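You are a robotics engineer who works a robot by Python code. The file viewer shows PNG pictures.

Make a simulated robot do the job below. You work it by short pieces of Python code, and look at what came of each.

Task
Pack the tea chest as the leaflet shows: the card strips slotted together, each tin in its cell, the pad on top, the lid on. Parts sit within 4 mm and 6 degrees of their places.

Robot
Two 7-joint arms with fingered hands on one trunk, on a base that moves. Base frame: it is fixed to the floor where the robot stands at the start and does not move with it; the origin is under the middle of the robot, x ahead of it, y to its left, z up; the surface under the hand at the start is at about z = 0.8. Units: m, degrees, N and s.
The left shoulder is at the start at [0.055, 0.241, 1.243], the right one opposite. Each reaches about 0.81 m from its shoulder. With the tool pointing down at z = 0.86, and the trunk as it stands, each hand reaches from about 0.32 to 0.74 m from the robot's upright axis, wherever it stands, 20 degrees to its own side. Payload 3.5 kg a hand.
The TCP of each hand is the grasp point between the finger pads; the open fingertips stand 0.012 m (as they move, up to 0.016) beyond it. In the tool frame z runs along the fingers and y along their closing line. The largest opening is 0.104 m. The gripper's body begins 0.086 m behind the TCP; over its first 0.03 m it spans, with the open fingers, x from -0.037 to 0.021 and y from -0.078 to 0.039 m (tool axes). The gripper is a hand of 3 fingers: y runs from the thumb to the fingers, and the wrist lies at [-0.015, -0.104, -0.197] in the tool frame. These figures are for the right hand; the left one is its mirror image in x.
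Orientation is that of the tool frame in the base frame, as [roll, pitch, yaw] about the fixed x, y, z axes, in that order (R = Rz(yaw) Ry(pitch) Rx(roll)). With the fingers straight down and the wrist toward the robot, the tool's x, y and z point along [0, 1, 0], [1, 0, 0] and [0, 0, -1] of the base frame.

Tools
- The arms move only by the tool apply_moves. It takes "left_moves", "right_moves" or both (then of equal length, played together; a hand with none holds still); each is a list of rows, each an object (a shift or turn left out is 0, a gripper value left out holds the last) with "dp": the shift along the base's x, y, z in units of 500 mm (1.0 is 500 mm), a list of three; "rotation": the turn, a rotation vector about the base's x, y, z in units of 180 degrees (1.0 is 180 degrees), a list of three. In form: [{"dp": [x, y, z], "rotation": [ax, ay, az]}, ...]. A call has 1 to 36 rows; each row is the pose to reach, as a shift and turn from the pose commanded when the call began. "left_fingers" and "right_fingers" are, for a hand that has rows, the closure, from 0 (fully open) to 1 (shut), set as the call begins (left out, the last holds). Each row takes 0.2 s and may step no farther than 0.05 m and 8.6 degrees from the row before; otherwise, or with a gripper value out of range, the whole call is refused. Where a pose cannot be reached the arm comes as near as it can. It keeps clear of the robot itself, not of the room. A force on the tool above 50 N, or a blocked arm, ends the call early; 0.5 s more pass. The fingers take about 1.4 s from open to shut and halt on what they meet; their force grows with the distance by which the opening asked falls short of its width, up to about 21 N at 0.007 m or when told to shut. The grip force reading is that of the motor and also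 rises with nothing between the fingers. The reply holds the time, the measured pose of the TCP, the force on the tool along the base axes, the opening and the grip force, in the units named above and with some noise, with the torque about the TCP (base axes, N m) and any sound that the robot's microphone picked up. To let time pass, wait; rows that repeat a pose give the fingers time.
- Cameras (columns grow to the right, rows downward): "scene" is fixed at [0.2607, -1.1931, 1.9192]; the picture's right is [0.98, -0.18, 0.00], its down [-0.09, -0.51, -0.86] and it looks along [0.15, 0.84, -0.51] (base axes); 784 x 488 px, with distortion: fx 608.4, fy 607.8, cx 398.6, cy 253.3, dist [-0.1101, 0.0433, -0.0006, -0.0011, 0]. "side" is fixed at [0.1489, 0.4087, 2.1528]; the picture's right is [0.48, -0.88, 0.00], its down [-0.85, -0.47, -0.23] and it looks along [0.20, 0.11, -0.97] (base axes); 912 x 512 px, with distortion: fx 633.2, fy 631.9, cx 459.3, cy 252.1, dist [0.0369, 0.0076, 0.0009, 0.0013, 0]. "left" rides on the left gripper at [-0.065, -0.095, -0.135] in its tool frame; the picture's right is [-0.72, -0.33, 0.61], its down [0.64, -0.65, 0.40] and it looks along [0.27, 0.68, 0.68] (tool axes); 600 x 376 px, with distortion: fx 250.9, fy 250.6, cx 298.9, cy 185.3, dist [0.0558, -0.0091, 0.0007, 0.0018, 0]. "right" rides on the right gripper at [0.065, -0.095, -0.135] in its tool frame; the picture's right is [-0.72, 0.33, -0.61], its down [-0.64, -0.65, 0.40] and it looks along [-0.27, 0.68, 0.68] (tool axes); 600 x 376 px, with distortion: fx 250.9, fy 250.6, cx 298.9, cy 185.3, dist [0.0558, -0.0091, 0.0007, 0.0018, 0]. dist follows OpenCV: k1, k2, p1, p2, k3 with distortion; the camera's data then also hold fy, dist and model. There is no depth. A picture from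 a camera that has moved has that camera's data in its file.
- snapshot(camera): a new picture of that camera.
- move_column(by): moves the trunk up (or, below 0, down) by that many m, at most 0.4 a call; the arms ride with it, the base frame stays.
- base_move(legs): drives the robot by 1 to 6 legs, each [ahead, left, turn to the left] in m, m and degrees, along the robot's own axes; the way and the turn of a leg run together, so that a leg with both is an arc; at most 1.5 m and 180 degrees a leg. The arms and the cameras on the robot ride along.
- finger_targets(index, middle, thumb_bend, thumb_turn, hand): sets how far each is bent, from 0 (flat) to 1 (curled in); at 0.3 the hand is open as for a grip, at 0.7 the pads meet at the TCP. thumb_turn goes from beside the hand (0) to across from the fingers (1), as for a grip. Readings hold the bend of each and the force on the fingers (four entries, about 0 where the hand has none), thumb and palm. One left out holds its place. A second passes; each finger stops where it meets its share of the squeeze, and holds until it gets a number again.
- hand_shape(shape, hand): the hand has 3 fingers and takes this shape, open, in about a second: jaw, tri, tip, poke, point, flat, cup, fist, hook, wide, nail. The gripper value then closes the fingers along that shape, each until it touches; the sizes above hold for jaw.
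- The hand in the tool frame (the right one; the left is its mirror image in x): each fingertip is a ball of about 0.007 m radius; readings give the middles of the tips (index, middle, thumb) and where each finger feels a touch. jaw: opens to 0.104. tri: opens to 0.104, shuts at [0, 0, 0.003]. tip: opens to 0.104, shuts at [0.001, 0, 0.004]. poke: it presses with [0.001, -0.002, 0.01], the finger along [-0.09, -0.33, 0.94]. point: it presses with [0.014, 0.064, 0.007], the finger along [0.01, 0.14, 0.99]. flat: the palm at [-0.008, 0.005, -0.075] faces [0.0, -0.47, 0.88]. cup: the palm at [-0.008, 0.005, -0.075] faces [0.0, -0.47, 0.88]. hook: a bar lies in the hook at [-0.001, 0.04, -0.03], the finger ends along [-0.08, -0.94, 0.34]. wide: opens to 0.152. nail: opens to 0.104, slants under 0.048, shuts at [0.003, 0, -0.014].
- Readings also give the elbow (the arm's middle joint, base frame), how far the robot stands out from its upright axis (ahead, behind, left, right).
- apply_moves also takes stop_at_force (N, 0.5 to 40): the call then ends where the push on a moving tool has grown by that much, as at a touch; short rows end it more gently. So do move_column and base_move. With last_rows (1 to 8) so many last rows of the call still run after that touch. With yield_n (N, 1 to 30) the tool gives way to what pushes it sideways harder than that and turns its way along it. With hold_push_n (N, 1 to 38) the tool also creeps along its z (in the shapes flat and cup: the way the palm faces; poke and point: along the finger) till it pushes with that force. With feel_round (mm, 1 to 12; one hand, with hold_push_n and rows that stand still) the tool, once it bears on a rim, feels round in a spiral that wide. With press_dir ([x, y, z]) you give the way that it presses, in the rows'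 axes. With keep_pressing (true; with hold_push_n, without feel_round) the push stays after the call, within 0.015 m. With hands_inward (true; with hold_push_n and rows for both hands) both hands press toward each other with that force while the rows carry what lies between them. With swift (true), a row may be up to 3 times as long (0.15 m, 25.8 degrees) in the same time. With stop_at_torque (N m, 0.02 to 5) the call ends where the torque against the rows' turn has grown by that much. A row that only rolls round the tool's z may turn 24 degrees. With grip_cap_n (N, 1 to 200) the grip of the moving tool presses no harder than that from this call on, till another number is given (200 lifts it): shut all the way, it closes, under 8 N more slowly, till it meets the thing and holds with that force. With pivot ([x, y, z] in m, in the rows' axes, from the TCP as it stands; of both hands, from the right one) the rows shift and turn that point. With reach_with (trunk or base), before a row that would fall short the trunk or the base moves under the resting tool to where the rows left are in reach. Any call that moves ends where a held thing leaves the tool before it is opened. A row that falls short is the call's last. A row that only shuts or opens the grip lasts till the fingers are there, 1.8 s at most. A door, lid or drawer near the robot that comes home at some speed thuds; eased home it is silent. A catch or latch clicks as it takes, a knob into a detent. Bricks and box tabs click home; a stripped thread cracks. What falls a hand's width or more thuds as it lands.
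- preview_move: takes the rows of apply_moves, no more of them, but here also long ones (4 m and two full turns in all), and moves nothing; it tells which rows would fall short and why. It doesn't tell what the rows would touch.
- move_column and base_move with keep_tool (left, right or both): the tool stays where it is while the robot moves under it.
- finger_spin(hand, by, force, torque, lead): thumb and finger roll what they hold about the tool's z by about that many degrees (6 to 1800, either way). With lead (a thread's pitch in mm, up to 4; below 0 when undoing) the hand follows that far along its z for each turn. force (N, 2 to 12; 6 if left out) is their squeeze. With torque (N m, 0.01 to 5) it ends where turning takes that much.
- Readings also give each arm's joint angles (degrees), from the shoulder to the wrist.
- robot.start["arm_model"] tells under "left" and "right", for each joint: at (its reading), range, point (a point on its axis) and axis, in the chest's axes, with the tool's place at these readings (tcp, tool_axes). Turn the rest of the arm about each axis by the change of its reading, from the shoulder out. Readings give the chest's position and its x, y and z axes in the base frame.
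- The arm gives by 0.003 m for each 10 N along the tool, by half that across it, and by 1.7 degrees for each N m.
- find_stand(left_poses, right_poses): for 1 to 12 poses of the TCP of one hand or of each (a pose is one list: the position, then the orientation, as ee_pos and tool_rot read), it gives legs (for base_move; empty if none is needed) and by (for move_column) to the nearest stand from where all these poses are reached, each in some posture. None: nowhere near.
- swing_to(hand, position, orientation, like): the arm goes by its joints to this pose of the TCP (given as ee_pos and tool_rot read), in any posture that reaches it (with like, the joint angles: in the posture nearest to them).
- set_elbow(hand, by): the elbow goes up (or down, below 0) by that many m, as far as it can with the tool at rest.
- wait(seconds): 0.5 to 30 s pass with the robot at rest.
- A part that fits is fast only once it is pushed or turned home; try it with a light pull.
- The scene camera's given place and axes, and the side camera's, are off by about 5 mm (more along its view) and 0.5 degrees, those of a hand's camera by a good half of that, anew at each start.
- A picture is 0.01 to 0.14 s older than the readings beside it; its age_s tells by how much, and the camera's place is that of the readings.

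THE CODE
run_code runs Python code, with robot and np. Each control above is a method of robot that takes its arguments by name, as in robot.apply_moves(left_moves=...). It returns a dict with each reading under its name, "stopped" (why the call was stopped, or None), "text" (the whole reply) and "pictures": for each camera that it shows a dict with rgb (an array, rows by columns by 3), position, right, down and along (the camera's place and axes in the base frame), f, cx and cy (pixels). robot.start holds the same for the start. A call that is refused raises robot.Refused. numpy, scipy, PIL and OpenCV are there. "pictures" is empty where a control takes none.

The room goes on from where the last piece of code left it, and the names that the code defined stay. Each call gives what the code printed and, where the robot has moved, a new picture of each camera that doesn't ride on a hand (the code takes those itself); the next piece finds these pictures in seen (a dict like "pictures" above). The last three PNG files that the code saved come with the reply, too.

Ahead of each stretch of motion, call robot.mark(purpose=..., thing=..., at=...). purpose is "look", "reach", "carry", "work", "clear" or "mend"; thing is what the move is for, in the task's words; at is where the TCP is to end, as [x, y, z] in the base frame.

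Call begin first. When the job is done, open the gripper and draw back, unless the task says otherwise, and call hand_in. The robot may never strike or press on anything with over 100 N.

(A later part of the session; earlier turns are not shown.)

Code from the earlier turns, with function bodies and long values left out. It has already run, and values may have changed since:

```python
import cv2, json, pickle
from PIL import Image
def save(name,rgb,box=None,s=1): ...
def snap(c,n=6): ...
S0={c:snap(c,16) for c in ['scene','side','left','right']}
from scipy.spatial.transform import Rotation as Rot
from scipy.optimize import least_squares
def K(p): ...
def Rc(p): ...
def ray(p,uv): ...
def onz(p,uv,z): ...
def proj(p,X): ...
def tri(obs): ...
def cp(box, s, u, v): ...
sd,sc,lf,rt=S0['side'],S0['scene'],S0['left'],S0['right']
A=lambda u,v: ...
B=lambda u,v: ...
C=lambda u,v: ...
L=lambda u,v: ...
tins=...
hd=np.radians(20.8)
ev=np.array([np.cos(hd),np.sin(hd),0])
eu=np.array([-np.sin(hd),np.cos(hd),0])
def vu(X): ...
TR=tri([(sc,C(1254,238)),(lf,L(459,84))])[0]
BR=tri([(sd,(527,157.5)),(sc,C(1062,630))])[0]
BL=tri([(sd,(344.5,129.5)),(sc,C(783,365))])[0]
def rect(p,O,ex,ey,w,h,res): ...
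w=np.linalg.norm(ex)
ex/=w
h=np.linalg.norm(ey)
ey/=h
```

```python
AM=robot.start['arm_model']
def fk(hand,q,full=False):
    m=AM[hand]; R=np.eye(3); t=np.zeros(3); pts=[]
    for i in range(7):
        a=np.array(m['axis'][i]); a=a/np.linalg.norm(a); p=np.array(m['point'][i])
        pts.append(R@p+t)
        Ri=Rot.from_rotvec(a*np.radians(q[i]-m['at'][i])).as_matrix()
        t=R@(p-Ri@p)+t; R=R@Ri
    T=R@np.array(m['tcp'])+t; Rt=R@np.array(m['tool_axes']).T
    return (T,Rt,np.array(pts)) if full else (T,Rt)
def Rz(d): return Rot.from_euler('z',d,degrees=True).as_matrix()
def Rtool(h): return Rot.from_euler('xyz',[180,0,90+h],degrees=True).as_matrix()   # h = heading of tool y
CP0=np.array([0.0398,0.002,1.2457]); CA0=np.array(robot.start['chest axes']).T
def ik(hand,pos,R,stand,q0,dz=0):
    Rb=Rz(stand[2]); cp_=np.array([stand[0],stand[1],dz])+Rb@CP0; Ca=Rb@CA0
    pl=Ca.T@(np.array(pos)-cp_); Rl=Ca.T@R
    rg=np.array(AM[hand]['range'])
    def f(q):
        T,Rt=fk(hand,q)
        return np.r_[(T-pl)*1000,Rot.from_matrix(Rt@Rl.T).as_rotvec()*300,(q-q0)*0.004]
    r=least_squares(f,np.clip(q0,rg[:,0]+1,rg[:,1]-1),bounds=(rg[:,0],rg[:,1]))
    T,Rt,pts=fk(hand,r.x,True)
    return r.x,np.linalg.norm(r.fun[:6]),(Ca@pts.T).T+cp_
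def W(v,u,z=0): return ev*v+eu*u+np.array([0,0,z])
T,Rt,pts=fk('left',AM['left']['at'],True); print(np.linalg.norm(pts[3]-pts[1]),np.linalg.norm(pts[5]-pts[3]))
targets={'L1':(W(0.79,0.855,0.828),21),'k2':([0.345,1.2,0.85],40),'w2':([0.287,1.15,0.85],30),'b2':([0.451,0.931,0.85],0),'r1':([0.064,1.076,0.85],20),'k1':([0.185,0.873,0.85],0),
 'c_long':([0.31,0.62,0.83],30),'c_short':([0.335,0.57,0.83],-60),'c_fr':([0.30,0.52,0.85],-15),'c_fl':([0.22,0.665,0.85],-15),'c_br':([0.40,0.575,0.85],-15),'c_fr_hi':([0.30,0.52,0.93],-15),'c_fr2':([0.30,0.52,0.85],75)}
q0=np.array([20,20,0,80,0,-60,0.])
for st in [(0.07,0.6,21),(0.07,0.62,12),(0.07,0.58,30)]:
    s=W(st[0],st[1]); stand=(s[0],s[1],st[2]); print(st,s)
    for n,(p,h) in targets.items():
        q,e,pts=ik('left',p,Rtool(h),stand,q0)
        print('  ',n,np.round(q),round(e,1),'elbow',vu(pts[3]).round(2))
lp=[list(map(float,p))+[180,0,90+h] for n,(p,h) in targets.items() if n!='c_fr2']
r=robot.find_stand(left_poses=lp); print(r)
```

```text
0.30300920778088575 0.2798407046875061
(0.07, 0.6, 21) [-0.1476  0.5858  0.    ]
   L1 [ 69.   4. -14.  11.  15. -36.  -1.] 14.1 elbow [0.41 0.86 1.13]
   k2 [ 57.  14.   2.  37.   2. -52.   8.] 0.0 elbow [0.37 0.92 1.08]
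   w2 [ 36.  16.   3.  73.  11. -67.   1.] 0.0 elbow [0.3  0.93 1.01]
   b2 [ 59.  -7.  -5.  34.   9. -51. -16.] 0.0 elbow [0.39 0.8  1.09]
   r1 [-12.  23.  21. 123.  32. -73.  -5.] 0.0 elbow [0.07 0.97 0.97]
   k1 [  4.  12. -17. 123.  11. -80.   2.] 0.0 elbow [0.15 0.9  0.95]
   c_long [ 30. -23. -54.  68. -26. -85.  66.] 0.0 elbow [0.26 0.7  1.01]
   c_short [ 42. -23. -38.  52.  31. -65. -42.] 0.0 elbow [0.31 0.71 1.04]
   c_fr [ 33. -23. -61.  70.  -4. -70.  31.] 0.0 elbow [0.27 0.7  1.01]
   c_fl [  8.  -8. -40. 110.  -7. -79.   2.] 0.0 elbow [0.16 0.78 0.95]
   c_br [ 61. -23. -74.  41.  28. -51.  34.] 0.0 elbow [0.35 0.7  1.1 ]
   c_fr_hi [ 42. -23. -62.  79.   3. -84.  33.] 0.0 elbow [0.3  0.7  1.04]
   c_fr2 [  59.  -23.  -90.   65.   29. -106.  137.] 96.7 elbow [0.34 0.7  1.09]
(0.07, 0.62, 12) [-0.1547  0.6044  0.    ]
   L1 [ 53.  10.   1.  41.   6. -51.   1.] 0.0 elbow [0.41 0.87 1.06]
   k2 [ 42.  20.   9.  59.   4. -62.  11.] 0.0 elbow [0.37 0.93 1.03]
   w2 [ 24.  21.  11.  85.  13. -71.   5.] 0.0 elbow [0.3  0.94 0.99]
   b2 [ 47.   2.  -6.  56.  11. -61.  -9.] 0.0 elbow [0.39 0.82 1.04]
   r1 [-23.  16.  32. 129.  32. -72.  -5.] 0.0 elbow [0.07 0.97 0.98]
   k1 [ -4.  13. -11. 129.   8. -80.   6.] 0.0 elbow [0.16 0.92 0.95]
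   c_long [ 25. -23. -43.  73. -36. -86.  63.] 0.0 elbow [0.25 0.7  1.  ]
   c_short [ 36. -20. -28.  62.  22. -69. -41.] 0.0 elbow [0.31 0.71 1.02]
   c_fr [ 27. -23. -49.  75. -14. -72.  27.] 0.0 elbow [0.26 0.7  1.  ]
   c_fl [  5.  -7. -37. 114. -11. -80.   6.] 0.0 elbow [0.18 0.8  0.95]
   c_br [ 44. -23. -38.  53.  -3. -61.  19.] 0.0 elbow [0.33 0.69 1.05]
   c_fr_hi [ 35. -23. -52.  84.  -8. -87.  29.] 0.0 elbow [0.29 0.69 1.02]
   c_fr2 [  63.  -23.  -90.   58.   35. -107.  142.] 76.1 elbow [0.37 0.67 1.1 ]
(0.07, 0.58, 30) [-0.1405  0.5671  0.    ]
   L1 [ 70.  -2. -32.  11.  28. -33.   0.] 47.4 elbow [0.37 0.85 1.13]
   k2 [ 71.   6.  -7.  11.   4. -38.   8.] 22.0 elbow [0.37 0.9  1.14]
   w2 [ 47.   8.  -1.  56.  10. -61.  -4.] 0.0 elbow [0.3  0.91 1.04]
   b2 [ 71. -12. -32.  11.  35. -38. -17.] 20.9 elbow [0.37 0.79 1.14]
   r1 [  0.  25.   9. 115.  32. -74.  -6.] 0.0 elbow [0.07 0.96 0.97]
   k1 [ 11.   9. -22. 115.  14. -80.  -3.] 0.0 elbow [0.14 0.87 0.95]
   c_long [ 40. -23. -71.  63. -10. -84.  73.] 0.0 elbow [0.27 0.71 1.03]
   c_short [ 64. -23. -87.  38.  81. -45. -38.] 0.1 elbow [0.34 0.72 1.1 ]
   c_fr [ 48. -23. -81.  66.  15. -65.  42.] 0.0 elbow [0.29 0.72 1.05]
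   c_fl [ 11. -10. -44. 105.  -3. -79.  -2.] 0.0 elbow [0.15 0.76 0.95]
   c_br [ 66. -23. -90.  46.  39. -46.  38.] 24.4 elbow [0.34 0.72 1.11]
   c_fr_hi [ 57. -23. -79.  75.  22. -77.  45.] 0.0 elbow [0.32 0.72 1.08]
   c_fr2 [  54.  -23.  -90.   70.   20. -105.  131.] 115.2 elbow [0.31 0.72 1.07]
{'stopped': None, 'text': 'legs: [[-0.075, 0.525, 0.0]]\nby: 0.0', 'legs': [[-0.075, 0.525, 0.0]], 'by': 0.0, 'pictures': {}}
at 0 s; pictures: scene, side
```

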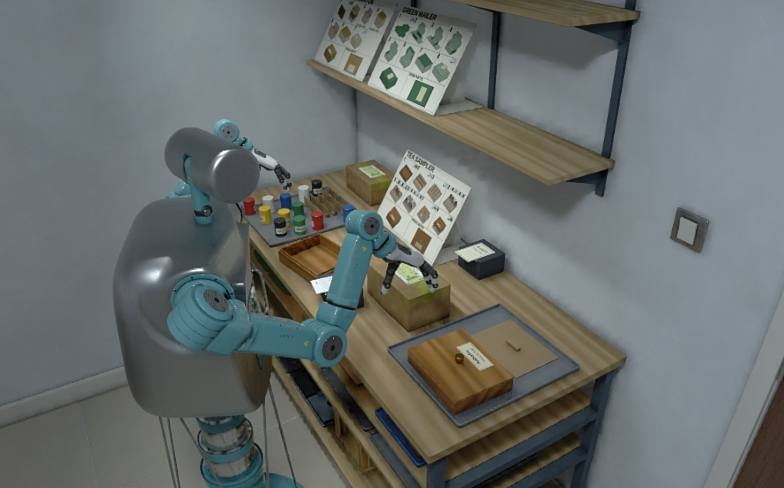

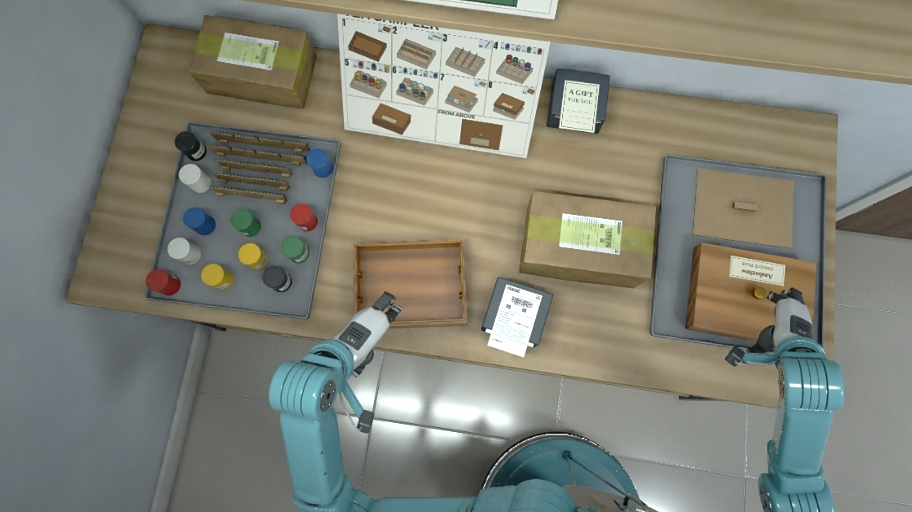

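```python
def top(p,c,h,z,w,hh,res,grid=0.01,name=None,gain=1.0):
    """top view on plane z, centred on c, up = heading h. returns image; axes: a = right, b = ahead"""
    f=np.array([np.cos(np.radians(h)),np.sin(np.radians(h)),0]); r_=np.array([f[1],-f[0],0])
    O=np.array([c[0],c[1],z])-r_*w/2+f*hh/2
    im=rect(p,O,r_,-f,w,hh,res)
    if gain!=1: im=np.clip(im*gain,0,255).astype(np.uint8)
    im=np.ascontiguousarray(im)
    if grid:
        for k in range(-int(w/2/grid),int(w/2/grid)+1):
            x=int(round((w/2+k*grid)/res)); cv2.line(im,(x,0),(x,10 if k%5 else 22),(255,255,0),1); cv2.line(im,(x,im.shape[0]-1),(x,im.shape[0]-11),(255,255,0),1)
            if k%5==0: cv2.putText(im,str(round(k*grid*1000)),(x+2,34),0,0.45,(255,255,0),1)
        for k in range(-int(hh/2/grid),int(hh/2/grid)+1):
            y=int(round((hh/2-k*grid)/res)); cv2.line(im,(0,y),(10 if k%5 else 22,y),(255,255,0),1)
            if k%5==0: cv2.putText(im,str(round(k*grid*1000)),(24,y+4),0,0.45,(255,255,0),1)
    if name: Image.fromarray(im).save(name)
    return im
cc=onz(sd,B(602,505),0.837); print(cc)
top(sd,cc,30.7,0.837,0.30,0.24,0.00025,name='a.png',gain=1.2)
top(lf,cc,30.7,0.837,0.30,0.24,0.00025,name='b.png',gain=1.5)
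cs=onz(sd,A(625,270),0.84); print(cs)
top(sd,cs,20.8,0.84,0.30,0.24,0.00025,name='c.png',gain=1.4)
```

```text
[0.317 0.621 0.837]
[0.3831 1.0526 0.84  ]
at 0 s; pictures: a.png, b.png, c.png
```

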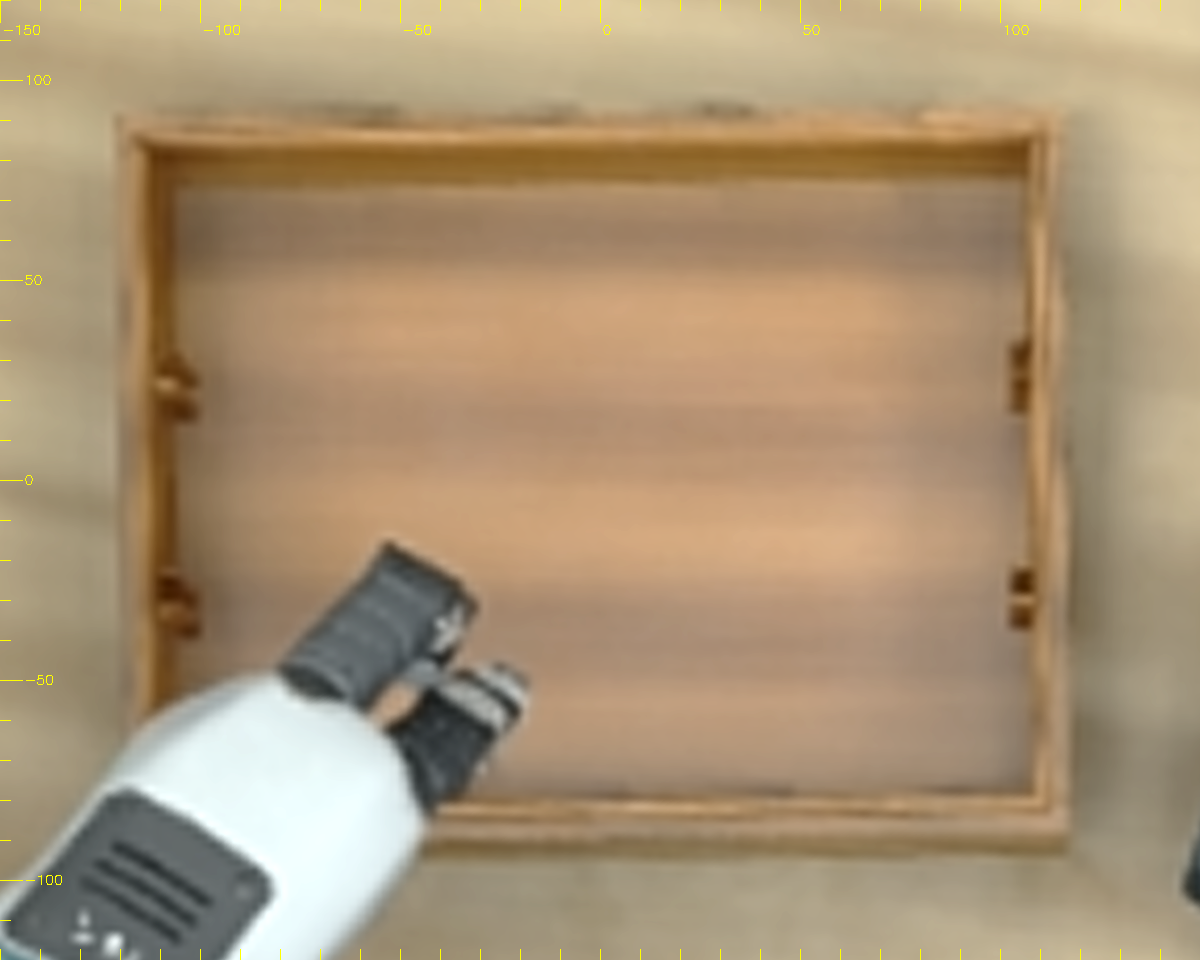

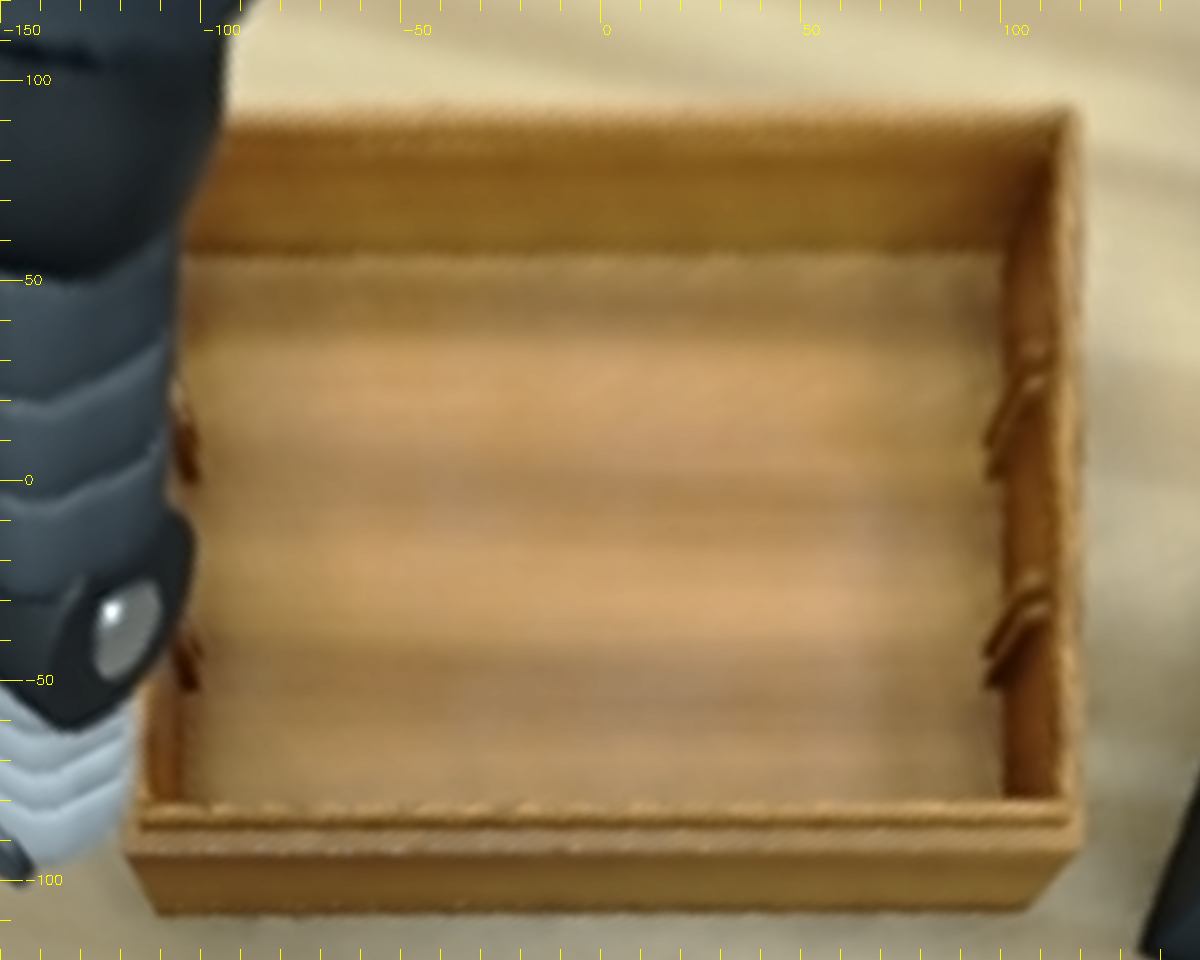

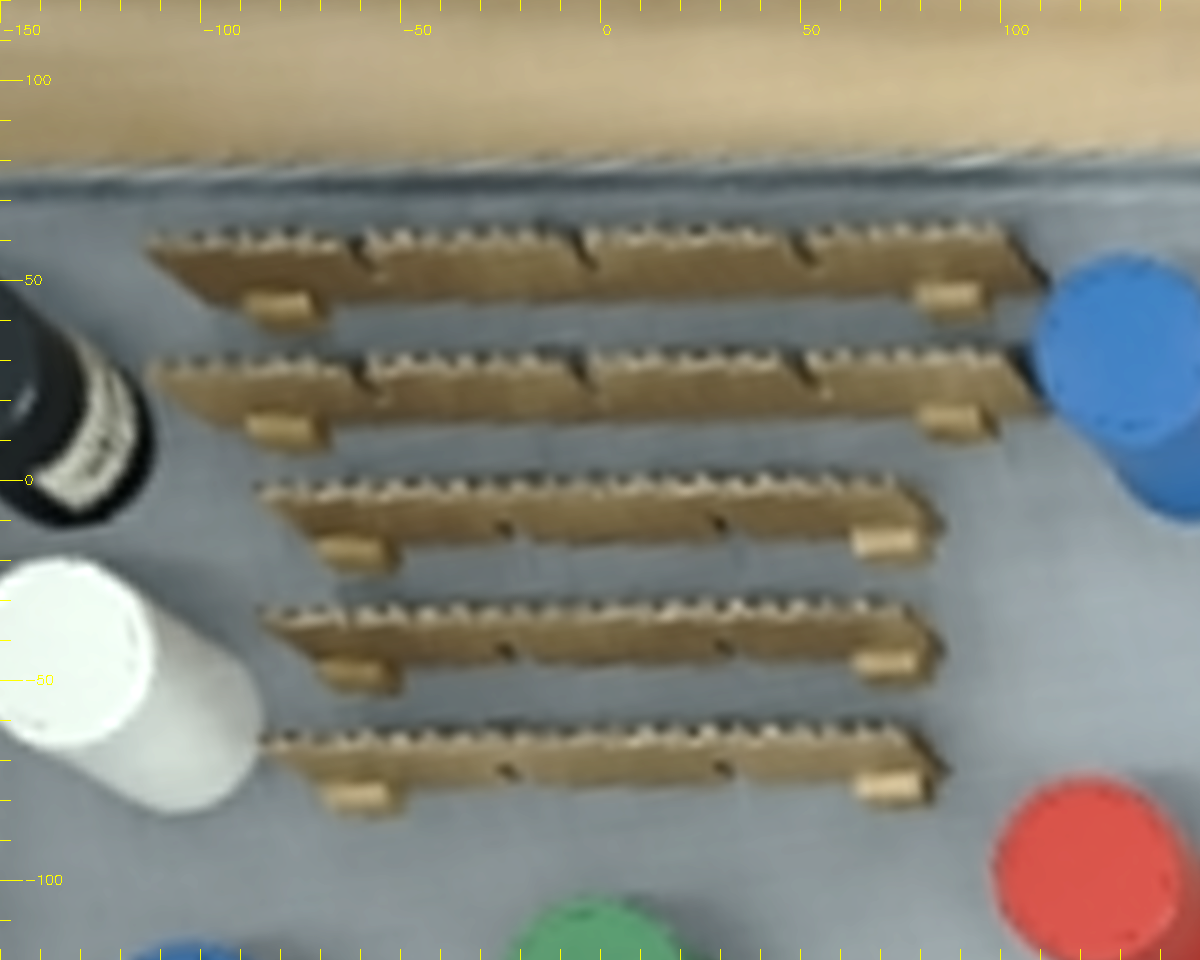

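```python
CH=30.7; CC=np.array([0.317,0.621,0.0])
def hv(h): return np.array([np.cos(np.radians(h)),np.sin(np.radians(h)),0])
def cpos(a,b,z,c=None,h=None):
    c=CC if c is None else c; h=CH if h is None else h
    X=np.array([c[0],c[1],0])+hv(h-90)*a+hv(h)*b; X[2]=z; return X
targets={'L1':(cpos(0.015,0.06,0.828,cs,20.8),21.6),'L1hi':(cpos(0.015,0.06,0.92,cs,20.8),21.6),'k2':([0.345,1.2,0.85],25),'b2':([0.451,0.931,0.85],0),'r1':([0.064,1.076,0.85],10),'k1':([0.185,0.873,0.85],-10),'k1hi':([0.185,0.873,0.94],-10),
 'cl1':(cpos(-0.02,0.028,0.83),CH),'cl2':(cpos(-0.02,-0.028,0.83),CH),'cl2hi':(cpos(-0.02,-0.028,0.9),CH),'cs3':(cpos(0.056,0,0.83),CH-90),'cs1':(cpos(-0.056,0,0.83),CH-90),'c_fr':(cpos(0.083,-0.056,0.85),CH-53),'c_fl':(cpos(-0.083,-0.056,0.85),CH-53),'c_br':(cpos(0.083,0.056,0.85),CH-53),'c_fr_hi':(cpos(0.083,-0.056,0.94),CH-53)}
def ikm(hand,pos,R,stand,q0,dz=0):
    Rb=Rz(stand[2]); cp_=np.array([stand[0],stand[1],dz])+Rb@CP0; Ca=Rb@CA0
    pl=Ca.T@(np.array(pos)-cp_); Rl=Ca.T@R
    rg=np.array(AM[hand]['range'])
    def f(q):
        T,Rt=fk(hand,q)
        return np.r_[(T-pl)*1000,Rot.from_matrix(Rt@Rl.T).as_rotvec()*300,(q-q0)*0.002,0.05*np.maximum(0,rg[:,0]+25-q),0.05*np.maximum(0,q-rg[:,1]+25)]
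    r=least_squares(f,np.clip(q0,rg[:,0]+1,rg[:,1]-1),bounds=(rg[:,0],rg[:,1]),max_nfev=30)
    T,Rt,pts=fk(hand,r.x,True)
    mg=np.minimum(r.x-rg[:,0]-np.array([0,0,0,15,0,0,0]),rg[:,1]-r.x).min()
    return r.x,np.linalg.norm(r.fun[:6]),(Ca@pts.T).T+cp_,mg
import time; t0=time.time()
res=[]
for u in [0.46,0.5,0.54]:
  for h in [0,7,14]:
    s=W(0.09,u); stand=(s[0],s[1],h); out=[]
    for n,(p,hh) in targets.items():
        q,e,pts,mg=ikm('left',p,Rtool(hh),stand,q0); out.append((round(mg-e),n))
    print(u,h,sorted(out)[:5])
print(time.time()-t0)
```

```text
0.46 0 [(3, 'c_fl'), (3, 'k1hi'), (10, 'cl2hi'), (13, 'c_fr_hi'), (14, 'k1')]
0.46 7 [(6, 'k1hi'), (7, 'k2'), (8, 'c_fl'), (14, 'cl2hi'), (16, 'k1')]
0.46 14 [(-15, 'k2'), (9, 'k1hi'), (13, 'L1'), (13, 'c_fl'), (13, 'cl2hi')]
0.5 0 [(-5, 'k1hi'), (6, 'c_fl'), (10, 'k1'), (12, 'cl2hi'), (18, 'c_fr_hi')]
0.5 7 [(2, 'k1hi'), (10, 'c_fl'), (12, 'cl2hi'), (13, 'k1'), (21, 'c_fr_hi')]
0.5 14 [(6, 'k1hi'), (12, 'cl2hi'), (14, 'k2'), (15, 'c_fl'), (16, 'k1')]
0.54 0 [(-20, 'k1hi'), (7, 'k1'), (9, 'c_fl'), (11, 'cl2hi'), (19, 'cl2')]
0.54 7 [(-5, 'k1hi'), (10, 'cl2hi'), (10, 'k1'), (14, 'c_fl'), (18, 'cl2')]
0.54 14 [(3, 'k1hi'), (10, 'cl2hi'), (15, 'k1'), (18, 'cl2'), (19, 'c_fl')]
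24.03478455543518
at 0 s; pictures: none, as the robot has not moved
```

```python
def eul(R): return list(map(float,Rot.from_matrix(R).as_euler('xyz',degrees=True)))
cur=robot.start['robot x, y, heading']
def virt(p,R,stand):
    Rb=Rz(stand[2]); Rn=Rz(cur[2])
    return Rn@Rb.T@(np.array(p)-np.array([stand[0],stand[1],0]))+np.array([cur[0],cur[1],0]), Rn@Rb.T@R
def pose_of(r,hand): return np.array(r[hand+'_ee_pos']),Rot.from_euler('xyz',r[hand+'_tool_rot'],degrees=True).as_matrix()
def row(p0,R0,p,R): return {'dp':list(map(float,(np.array(p)-p0)/0.5)),'rotation':list(map(float,Rot.from_matrix(R@R0.T).as_rotvec()/np.pi))}
p0,R0=pose_of(robot.start,'left')
for (v,u,h) in [(0.07,0.5,8),(0.05,0.5,5)]:
    s=W(v,u); stand=(s[0],s[1],h); print(v,u,h,stand)
    for seq in [['L1hi','L1','L1hi','cl2hi','cl2','cl1','cs3','cs1'],['k2','b2','r1','k1','k1hi','c_fl','c_fr_hi','c_fr','c_br']]:
        rows=[row(p0,R0,*virt(targets[n][0],Rtool(targets[n][1]),stand)) for n in seq]
        try: print(robot.preview_move(left_moves=rows)['text'])
        except robot.Refused as e: print('ref',e)
    print([(n,round(ikm('left',p,Rtool(hh),stand,q0)[3])) for n,(p,hh) in targets.items()])
```

```text
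0.07 0.5 8 (np.float64(-0.11211568385634751), np.float64(0.4922703255665768), 8)
every row is in reach
left fingertips at the last pose, as now bent (base frame): [[0.434, 0.061, 0.828], [0.45, 0.067, 0.827], [0.395, 0.172, 0.829]]
every row is in reach
left fingertips at the last pose, as now bent (base frame): [[0.569, -0.024, 0.848], [0.579, -0.01, 0.847], [0.472, 0.04, 0.849]]
[('L1', 24), ('L1hi', 41), ('k2', 12), ('b2', 41), ('r1', 36), ('k1', 16), ('k1hi', 6), ('cl1', 24), ('cl2', 21), ('cl2hi', 12), ('cs3', 31), ('cs1', 35), ('c_fr', 27), ('c_fl', 14), ('c_br', 28), ('c_fr_hi', 23)]
0.05 0.5 5 (np.float64(-0.1308121973842678), np.float64(0.4851681863184141), 5)
every row is in reach
left fingertips at the last pose, as now bent (base frame): [[0.449, 0.09, 0.828], [0.465, 0.096, 0.827], [0.404, 0.198, 0.829]]
left hand would fall short: row 1 (row 1: the arm is stretched; short by 0.005 m and 0.0 degrees; another posture of the arm reaches the last pose; with reach_with the robot looks for a place from which the rows are in reach)
left fingertips at the last pose, as now bent (base frame): [[0.589, 0.011, 0.848], [0.598, 0.026, 0.847], [0.488, 0.07, 0.849]]
[('L1', 15), ('L1hi', 36), ('k2', -5), ('b2', 43), ('r1', 38), ('k1', 18), ('k1hi', 8), ('cl1', 25), ('cl2', 22), ('cl2hi', 12), ('cs3', 32), ('cs1', 35), ('c_fr', 29), ('c_fl', 15), ('c_br', 31), ('c_fr_hi', 23)]
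at 0 s; pictures: scene, side
```

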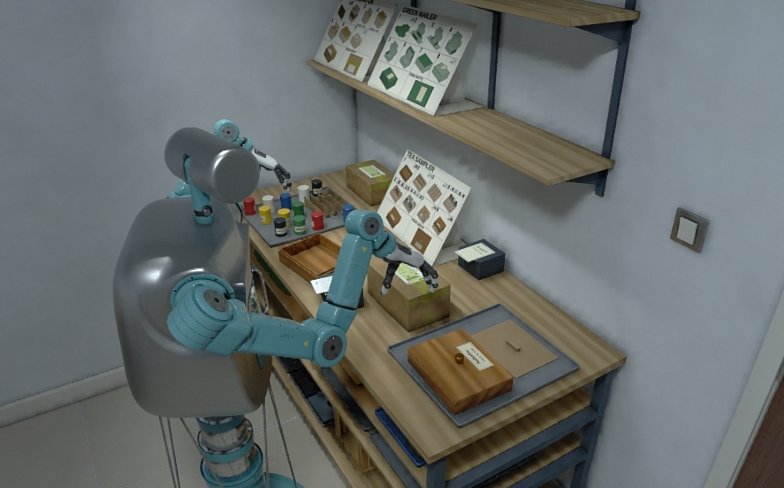

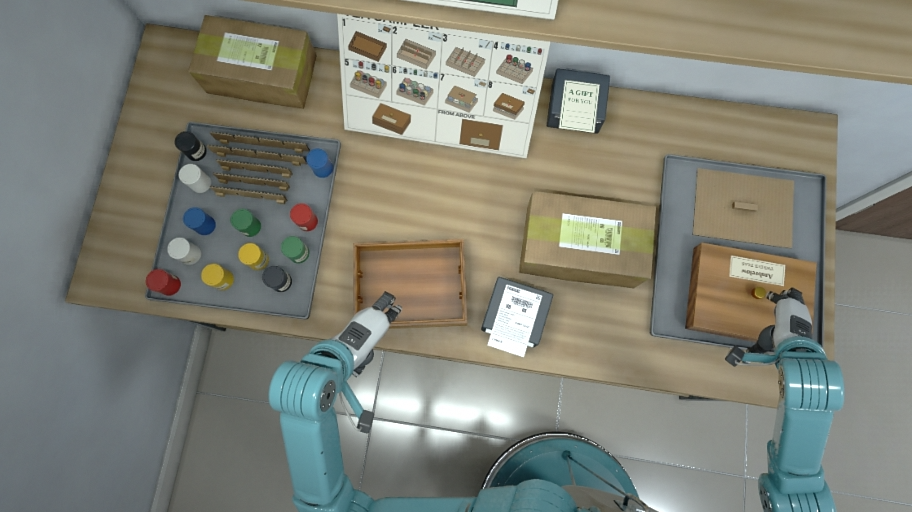

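```python
LAST={}
def upd(r):
    for k,v in r.items():
        if k not in('pictures',): LAST[k]=v
    return r
upd(robot.start)
def show(r,hands=('left',),extra=()):
    print('t',r.get('time_s'),'stopped:',r.get('stopped'))
    for h in hands:
        print(' ',h,r[h+'_ee_pos'],r[h+'_tool_rot'],'F',r[h+'_ft_force'],'T',r[h+'_torque'],'w',r[h+'_grip_width'],'gf',r[h+'_finger_force'],'ff',r[h+'_finger forces'])
        print('   q',r[h+'_joint angles'],'elb',r[h+'_elbow'])
    known=('time_s','left_','right_','trunk','robot x','stands','chest')
    for l in r['text'].split('\n'):
        if not l.startswith(known) or l.startswith(tuple(extra)): print('  #',l)
d=Rz(-4.05+0.1)@np.array([-0.112+0.0039,0.492+0.0017,0])
robot.mark(purpose='reach',thing='long card strip',at=[-0.02,1.09,1.12])
r=upd(robot.base_move(legs=[[float(d[0]),float(d[1]),8.1]]))
print(r['text'])
S1={c:snap(c,8) for c in ['scene','side','left','right']}; S1['r']=dict(LAST)
save('b.png',S1['left']['rgb'],None,2)
save('c.png',S1['right']['rgb'],None,2)
```

```text
time_s: 3.1
left_ee_pos: [-0.0112, 1.0944, 1.1196]
left_tool_rot: [179.9, 0.0, 97.2]
left_ft_force: [0.4, -0.9, -0.1]
left_torque: [0.03, -0.02, -0.03]
left_grip_width: 0.1036
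left_finger_force: 0.1
left_shape: jaw
left_bend: [0.3, 0.3, 0.3, 0.97]
left_finger forces: [0.0, 0.0, 0.1, 0.1, 0.1, 0.1]
left_fingertips: [[-0.006, 0.0581, 0.0036], [0.0107, 0.0587, 0.0042], [0.0003, -0.0587, 0.0017]]
left_joint angles: [-45.6, 44.4, 100.5, 115.3, 93.9, -101.1, -20.1]
left_elbow: [-0.2638, 0.9581, 1.1234]
right_ee_pos: [0.3896, 0.5919, 1.0744]
right_tool_rot: [180.0, 0.0, 97.2]
right_ft_force: [-0.1, 0.0, -0.7]
right_torque: [-0.01, 0.02, 0.03]
right_grip_width: 0.1036
right_finger_force: 0.1
right_shape: jaw
right_bend: [0.3, 0.3, 0.3, 0.97]
right_finger forces: [0.0, 0.0, 0.0, 0.0, 0.0, 0.0]
right_fingertips: [[0.0056, 0.0585, 0.0032], [-0.0107, 0.0589, 0.0038], [-0.0005, -0.0593, 0.0016]]
right_joint angles: [51.4, -18.7, -32.9, 97.4, -11.7, -114.8, 31.0]
right_elbow: [0.1807, 0.4102, 1.061]
trunk travel left (down, up): [-0.339, 0.415]
robot x, y, heading: [-0.1054, 0.5018, 7.2]
stands out: [0.578, 0.24, 0.637, 0.308]
chest position: [-0.068, 0.5055, 1.2441]
chest axes: [[0.9873, 0.1244, -0.0986], [-0.125, 0.9922, 0.0005], [0.0979, 0.0118, 0.9951]]
at 3 s; pictures: scene, side, b.png, c.png
```

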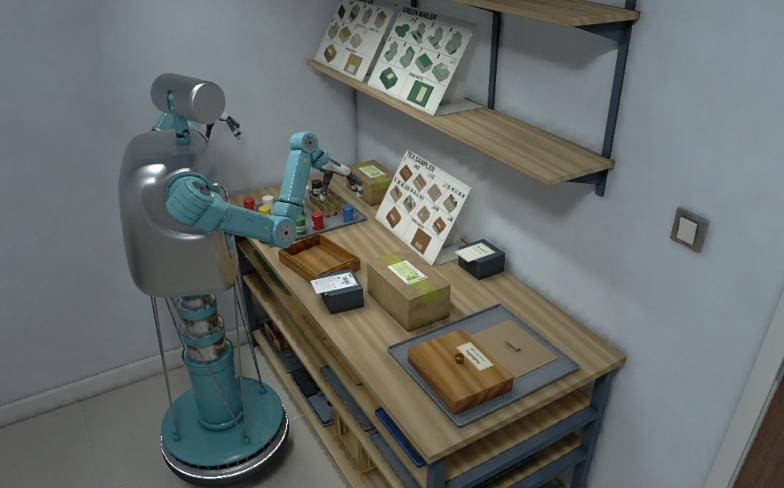

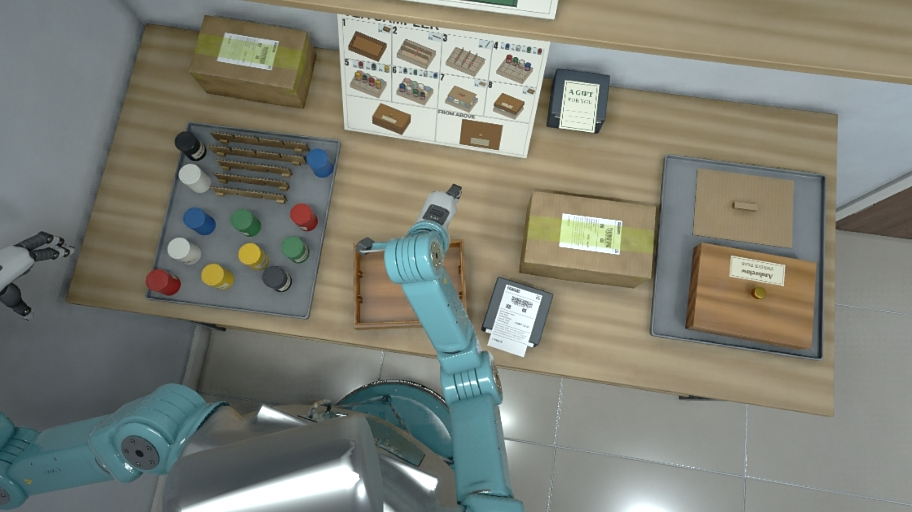

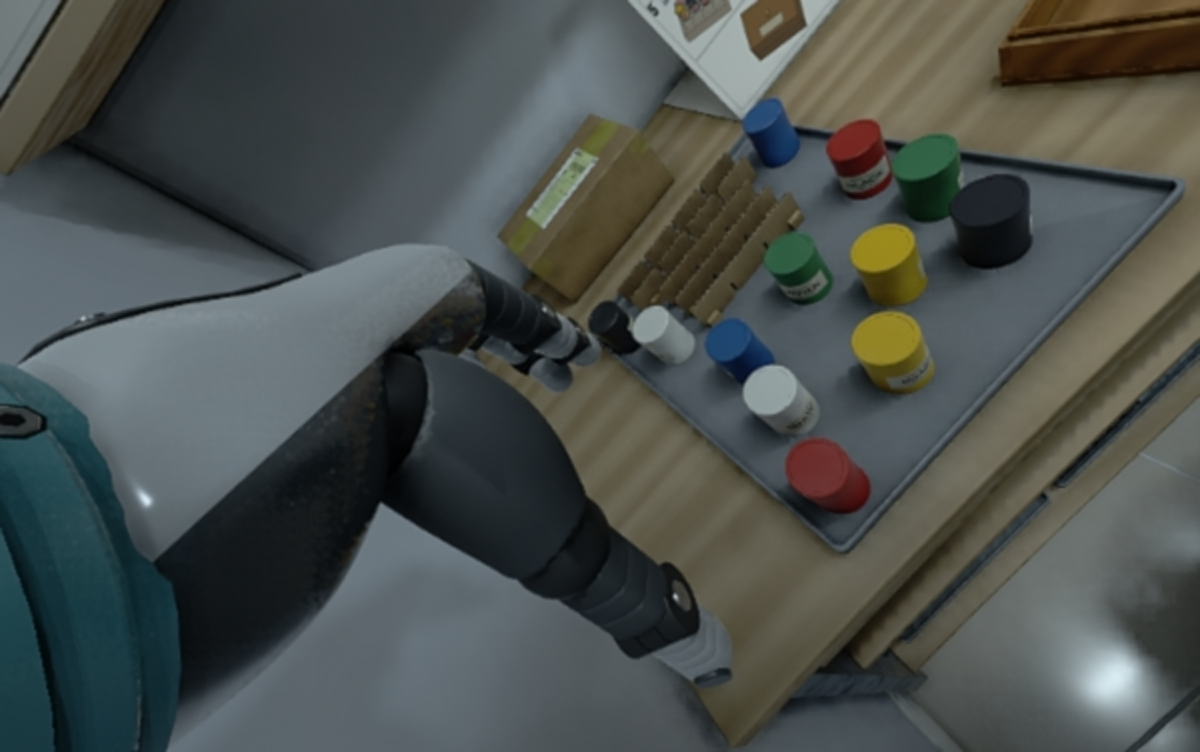

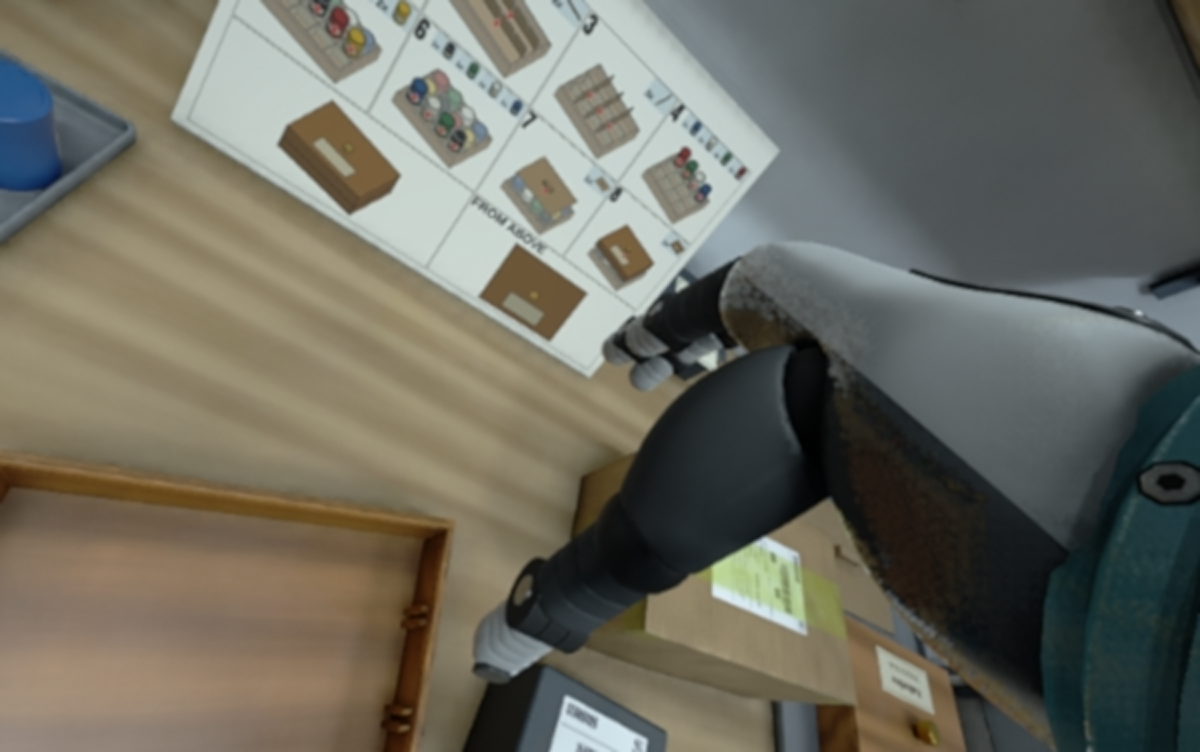

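```python
from scipy.interpolate import PchipInterpolator
from scipy.spatial.transform import Slerp
STAND=LAST['robot x, y, heading']
def cam_of(hand,p,R):
    ref=S0[hand]; pr,Rr=pose_of(robot.start,hand)
    off=Rr.T@(ref['position']-pr); ax=Rc(ref)@Rr
    d={k:ref[k] for k in('f','fy','cx','cy','dist')}; d['position']=np.array(p)+R@off
    M=ax@R.T; d['right'],d['down'],d['along']=M; return d
def tochest(X): X=np.atleast_2d(X); d=X-np.array([CC[0],CC[1],0]); return np.c_[d@hv(CH-90),d@hv(CH),X[:,2]].squeeze()
for (a,b,z,h,t) in [(0.27,0,1.04,95,10),(0.27,0,1.04,85,15),(0.26,-0.01,1.03,90,12)]:
    R=Rot.from_rotvec(hv(CH)*np.radians(t)).as_matrix()@Rtool(h)
    p=cpos(a,b,z)-R@np.array([0.065,-0.095,-0.135])
    q,e,pts,mg=ikm('right',p,R,STAND,np.array([50,0,-30,70,0,-70,0.]))
    cam=cam_of('right',p,R)
    print(p,eul(R),np.round(q),round(e,1),round(mg),'tips',tochest(p+R@[0,0.06,0.01]),tochest(p+R@[0,-0.06,0.01]),'elb',vu(pts[3]))
    print(proj(cam,[cpos(x,y,zz) for x,y,zz in[(0,0,0.84),(-.118,-.09,.84),(-.118,.09,.84),(.118,.09,.84),(.118,-.09,.84),(-.11,0,.89)]]).round().tolist())
```

```text
[0.4998 0.5086 0.917 ] [170.97206929341024, -4.318695924815092, -174.6588915663461] [ 77.   1. -47.  12.  93. -78. -88.] 2.7 -5 tips [0.135  0.1258 0.9166] [0.2415 0.0737 0.8978] elb [0.3696 0.2085 1.1655]
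[[160.0, 93.0], [94.0, -5.0], [238.0, 80.0], [233.0, 202.0], [-48.0, 125.0], [189.0, 12.0]]
[0.5107 0.5067 0.9198] [167.723966246247, -8.686712798725962, 175.93594456442355] [ 76.   2. -39.  12.  89. -76. -81.] 2.4 -5 tips [0.1475 0.1432 0.9227] [0.2417 0.0732 0.8975] elb [0.3668 0.2    1.1613]
[[110.0, 104.0], [9.0, 4.0], [193.0, 79.0], [212.0, 205.0], [-135.0, 175.0], [125.0, 11.0]]
[0.4924 0.5106 0.908 ] [169.64252524054163, -6.093302630055726, -179.4472291141251] [ 68.   4. -33.  29.  79. -78. -76.] 0.0 12 tips [0.1319 0.125  0.909 ] [0.2329 0.0638 0.8875] elb [0.3499 0.1876 1.1235]
[[148.0, 97.0], [64.0, -5.0], [226.0, 77.0], [237.0, 206.0], [-76.0, 150.0], [170.0, 7.0]]
at 3 s; pictures: none, as the robot has not moved
```

```python
save('a.png',S1['side']['rgb'],(470,180,670,370),6)
save('b.png',S1['scene']['rgb'],(270,220,470,340),6)
for n,o in {'box FL top':[(sd,(523,259)),(lf,L(764,190))],'box BL top':[(sd,(533,191)),(lf,L(658,175))],'printer BL':[(sd,(497,279)),(lf,L(778,268))],'printer FL':[(sd,(482,328)),(lf,L(895,318))]}.items():
    X,r=tri(o); print(n,X,tochest(X),r)
```

```text
box FL top [0.4575 0.4281 0.9109] [0.2376 0.0223 0.9109] [array([2.2, 2.3]), array([-3.4,  1.8])]
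box BL top [0.5968 0.4794 0.9112] [0.2646 0.1683 0.9112] [array([1.4, 1. ]), array([-1.3,  1. ])]
printer BL [0.4054 0.4602 0.8721] [ 0.1834 -0.006   0.8721] [array([0.7, 0.7]), array([-1. ,  0.5])]
printer FL [0.2998 0.435  0.8645] [ 0.1511 -0.1098  0.8645] [array([1.9, 3. ]), array([-5.4,  1.3])]
at 3 s; pictures: a.png, b.png
```

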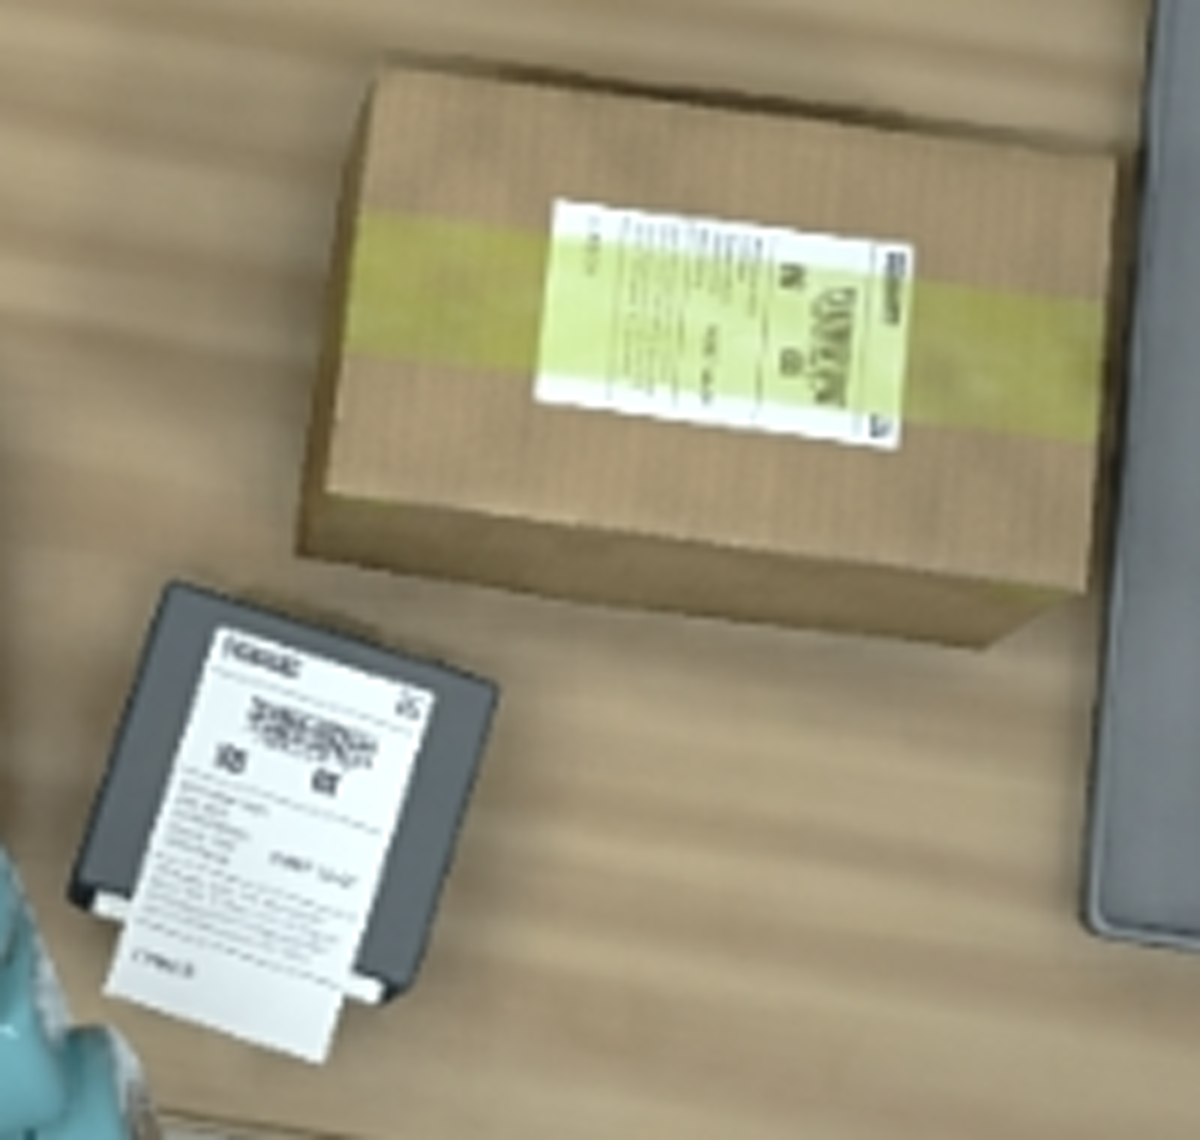

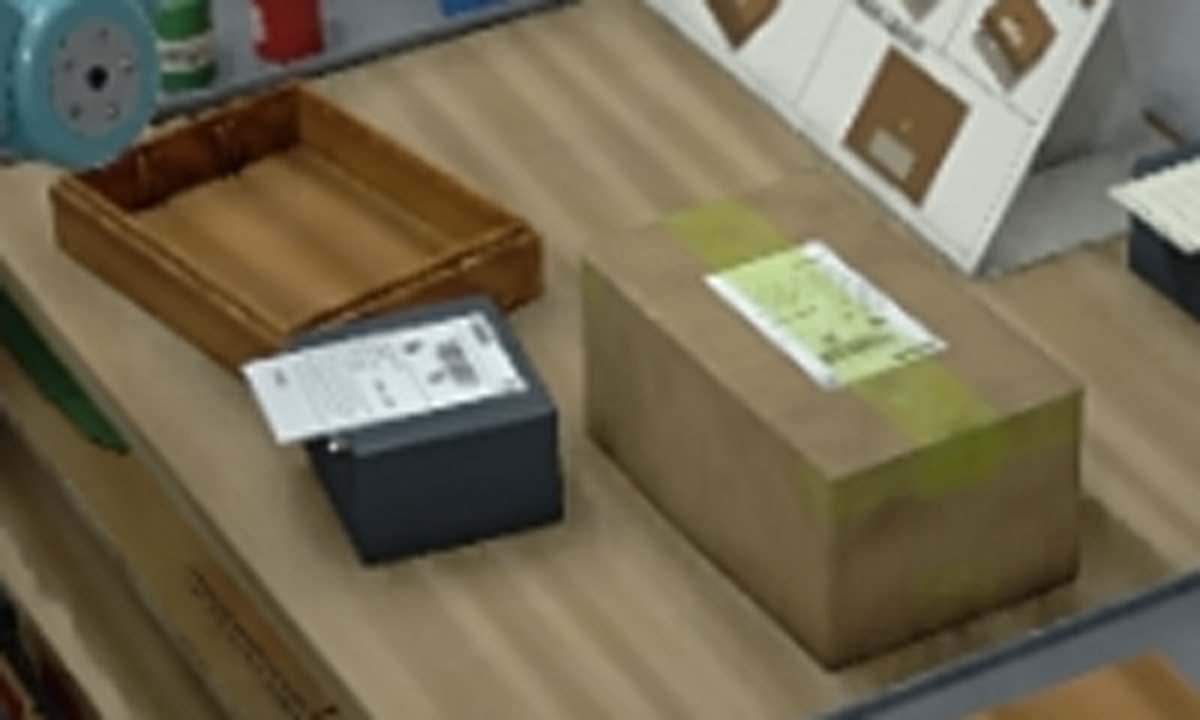

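```python
for (a,b,z,h,t) in [(0.26,-0.03,1.08,95,15),(0.26,-0.03,1.08,105,15),(0.25,-0.03,1.075,100,20),(0.27,-0.03,1.08,100,22)]:
    R=Rot.from_rotvec(hv(CH)*np.radians(t)).as_matrix()@Rtool(h)
    p=cpos(a,b,z)-R@np.array([0.065,-0.095,-0.135])
    q,e,pts,mg=ikm('right',p,R,STAND,np.array([50,0,-30,70,0,-70,0.]))
    cam=cam_of('right',p,R)
    print(p,np.round(eul(R)),np.round(q),round(e,1),round(mg),'tips',tochest(p+R@[0,0.06,0.01]),tochest(p+R@[0,-0.06,0.01]),'elb',vu(pts[3]))
    print(proj(cam,[cpos(x,y,zz) for x,y,zz in[(0,0,0.84),(-.118,-.09,.84),(-.118,.09,.84),(.118,.09,.84),(.118,-.09,.84),(-.11,0,.89)]]).round().tolist())
    print(robot.preview_move(right_moves=[row(*pose_of(LAST,'right'),p,R)])['text'])
```

```text
[0.4636 0.5108 0.9645] [ 166.   -6. -174.] [ 63.  10. -30.  51.  80. -87. -66.] 0.0 28 tips [0.1148 0.0958 0.9688] [0.2192 0.0437 0.9408] elb [0.3305 0.1626 1.1014]
[[168.0, 157.0], [108.0, 74.0], [235.0, 132.0], [236.0, 255.0], [0.0, 221.0], [192.0, 82.0]]
every row is in reach
right fingertips at the last pose, as now bent (base frame): [[0.453, 0.567, 0.975], [0.47, 0.57, 0.973], [0.468, 0.454, 0.948]]
[0.4456 0.5186 0.9687] [ 166.   -4. -164.] [ 66.  11. -40.  50.  91. -88. -72.] 0.0 27 tips [0.0953 0.0745 0.974 ] [0.2069 0.042  0.9441] elb [0.3346 0.1563 1.1137]
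[[193.0, 172.0], [155.0, 92.0], [260.0, 154.0], [243.0, 277.0], [35.0, 213.0], [227.0, 105.0]]
every row is in reach
right fingertips at the last pose, as now bent (base frame): [[0.425, 0.572, 0.98], [0.441, 0.578, 0.978], [0.46, 0.464, 0.952]]
[0.4448 0.5318 0.9707] [ 161.   -7. -169.] [ 62.   9. -31.  50.  86. -88. -69.] 0.0 27 tips [0.0857 0.0856 0.9805] [0.1912 0.0432 0.9421] elb [0.3315 0.1688 1.099 ]
[[170.0, 189.0], [119.0, 109.0], [240.0, 164.0], [235.0, 296.0], [-16.0, 258.0], [200.0, 117.0]]
every row is in reach
right fingertips at the last pose, as now bent (base frame): [[0.43, 0.586, 0.987], [0.446, 0.591, 0.984], [0.453, 0.477, 0.95]]
[0.4532 0.5177 0.9795] [ 159.   -8. -169.] [ 65.  10. -31.  46.  89. -89. -71.] 0.0 26 tips [0.1025 0.0856 0.9913] [0.2066 0.0432 0.9492] elb [0.3348 0.1621 1.1097]
[[168.0, 191.0], [119.0, 116.0], [235.0, 167.0], [231.0, 290.0], [-4.0, 252.0], [196.0, 122.0]]
every row is in reach
right fingertips at the last pose, as now bent (base frame): [[0.439, 0.571, 0.997], [0.455, 0.576, 0.995], [0.461, 0.464, 0.957]]
at 3 s; pictures: scene, side
```

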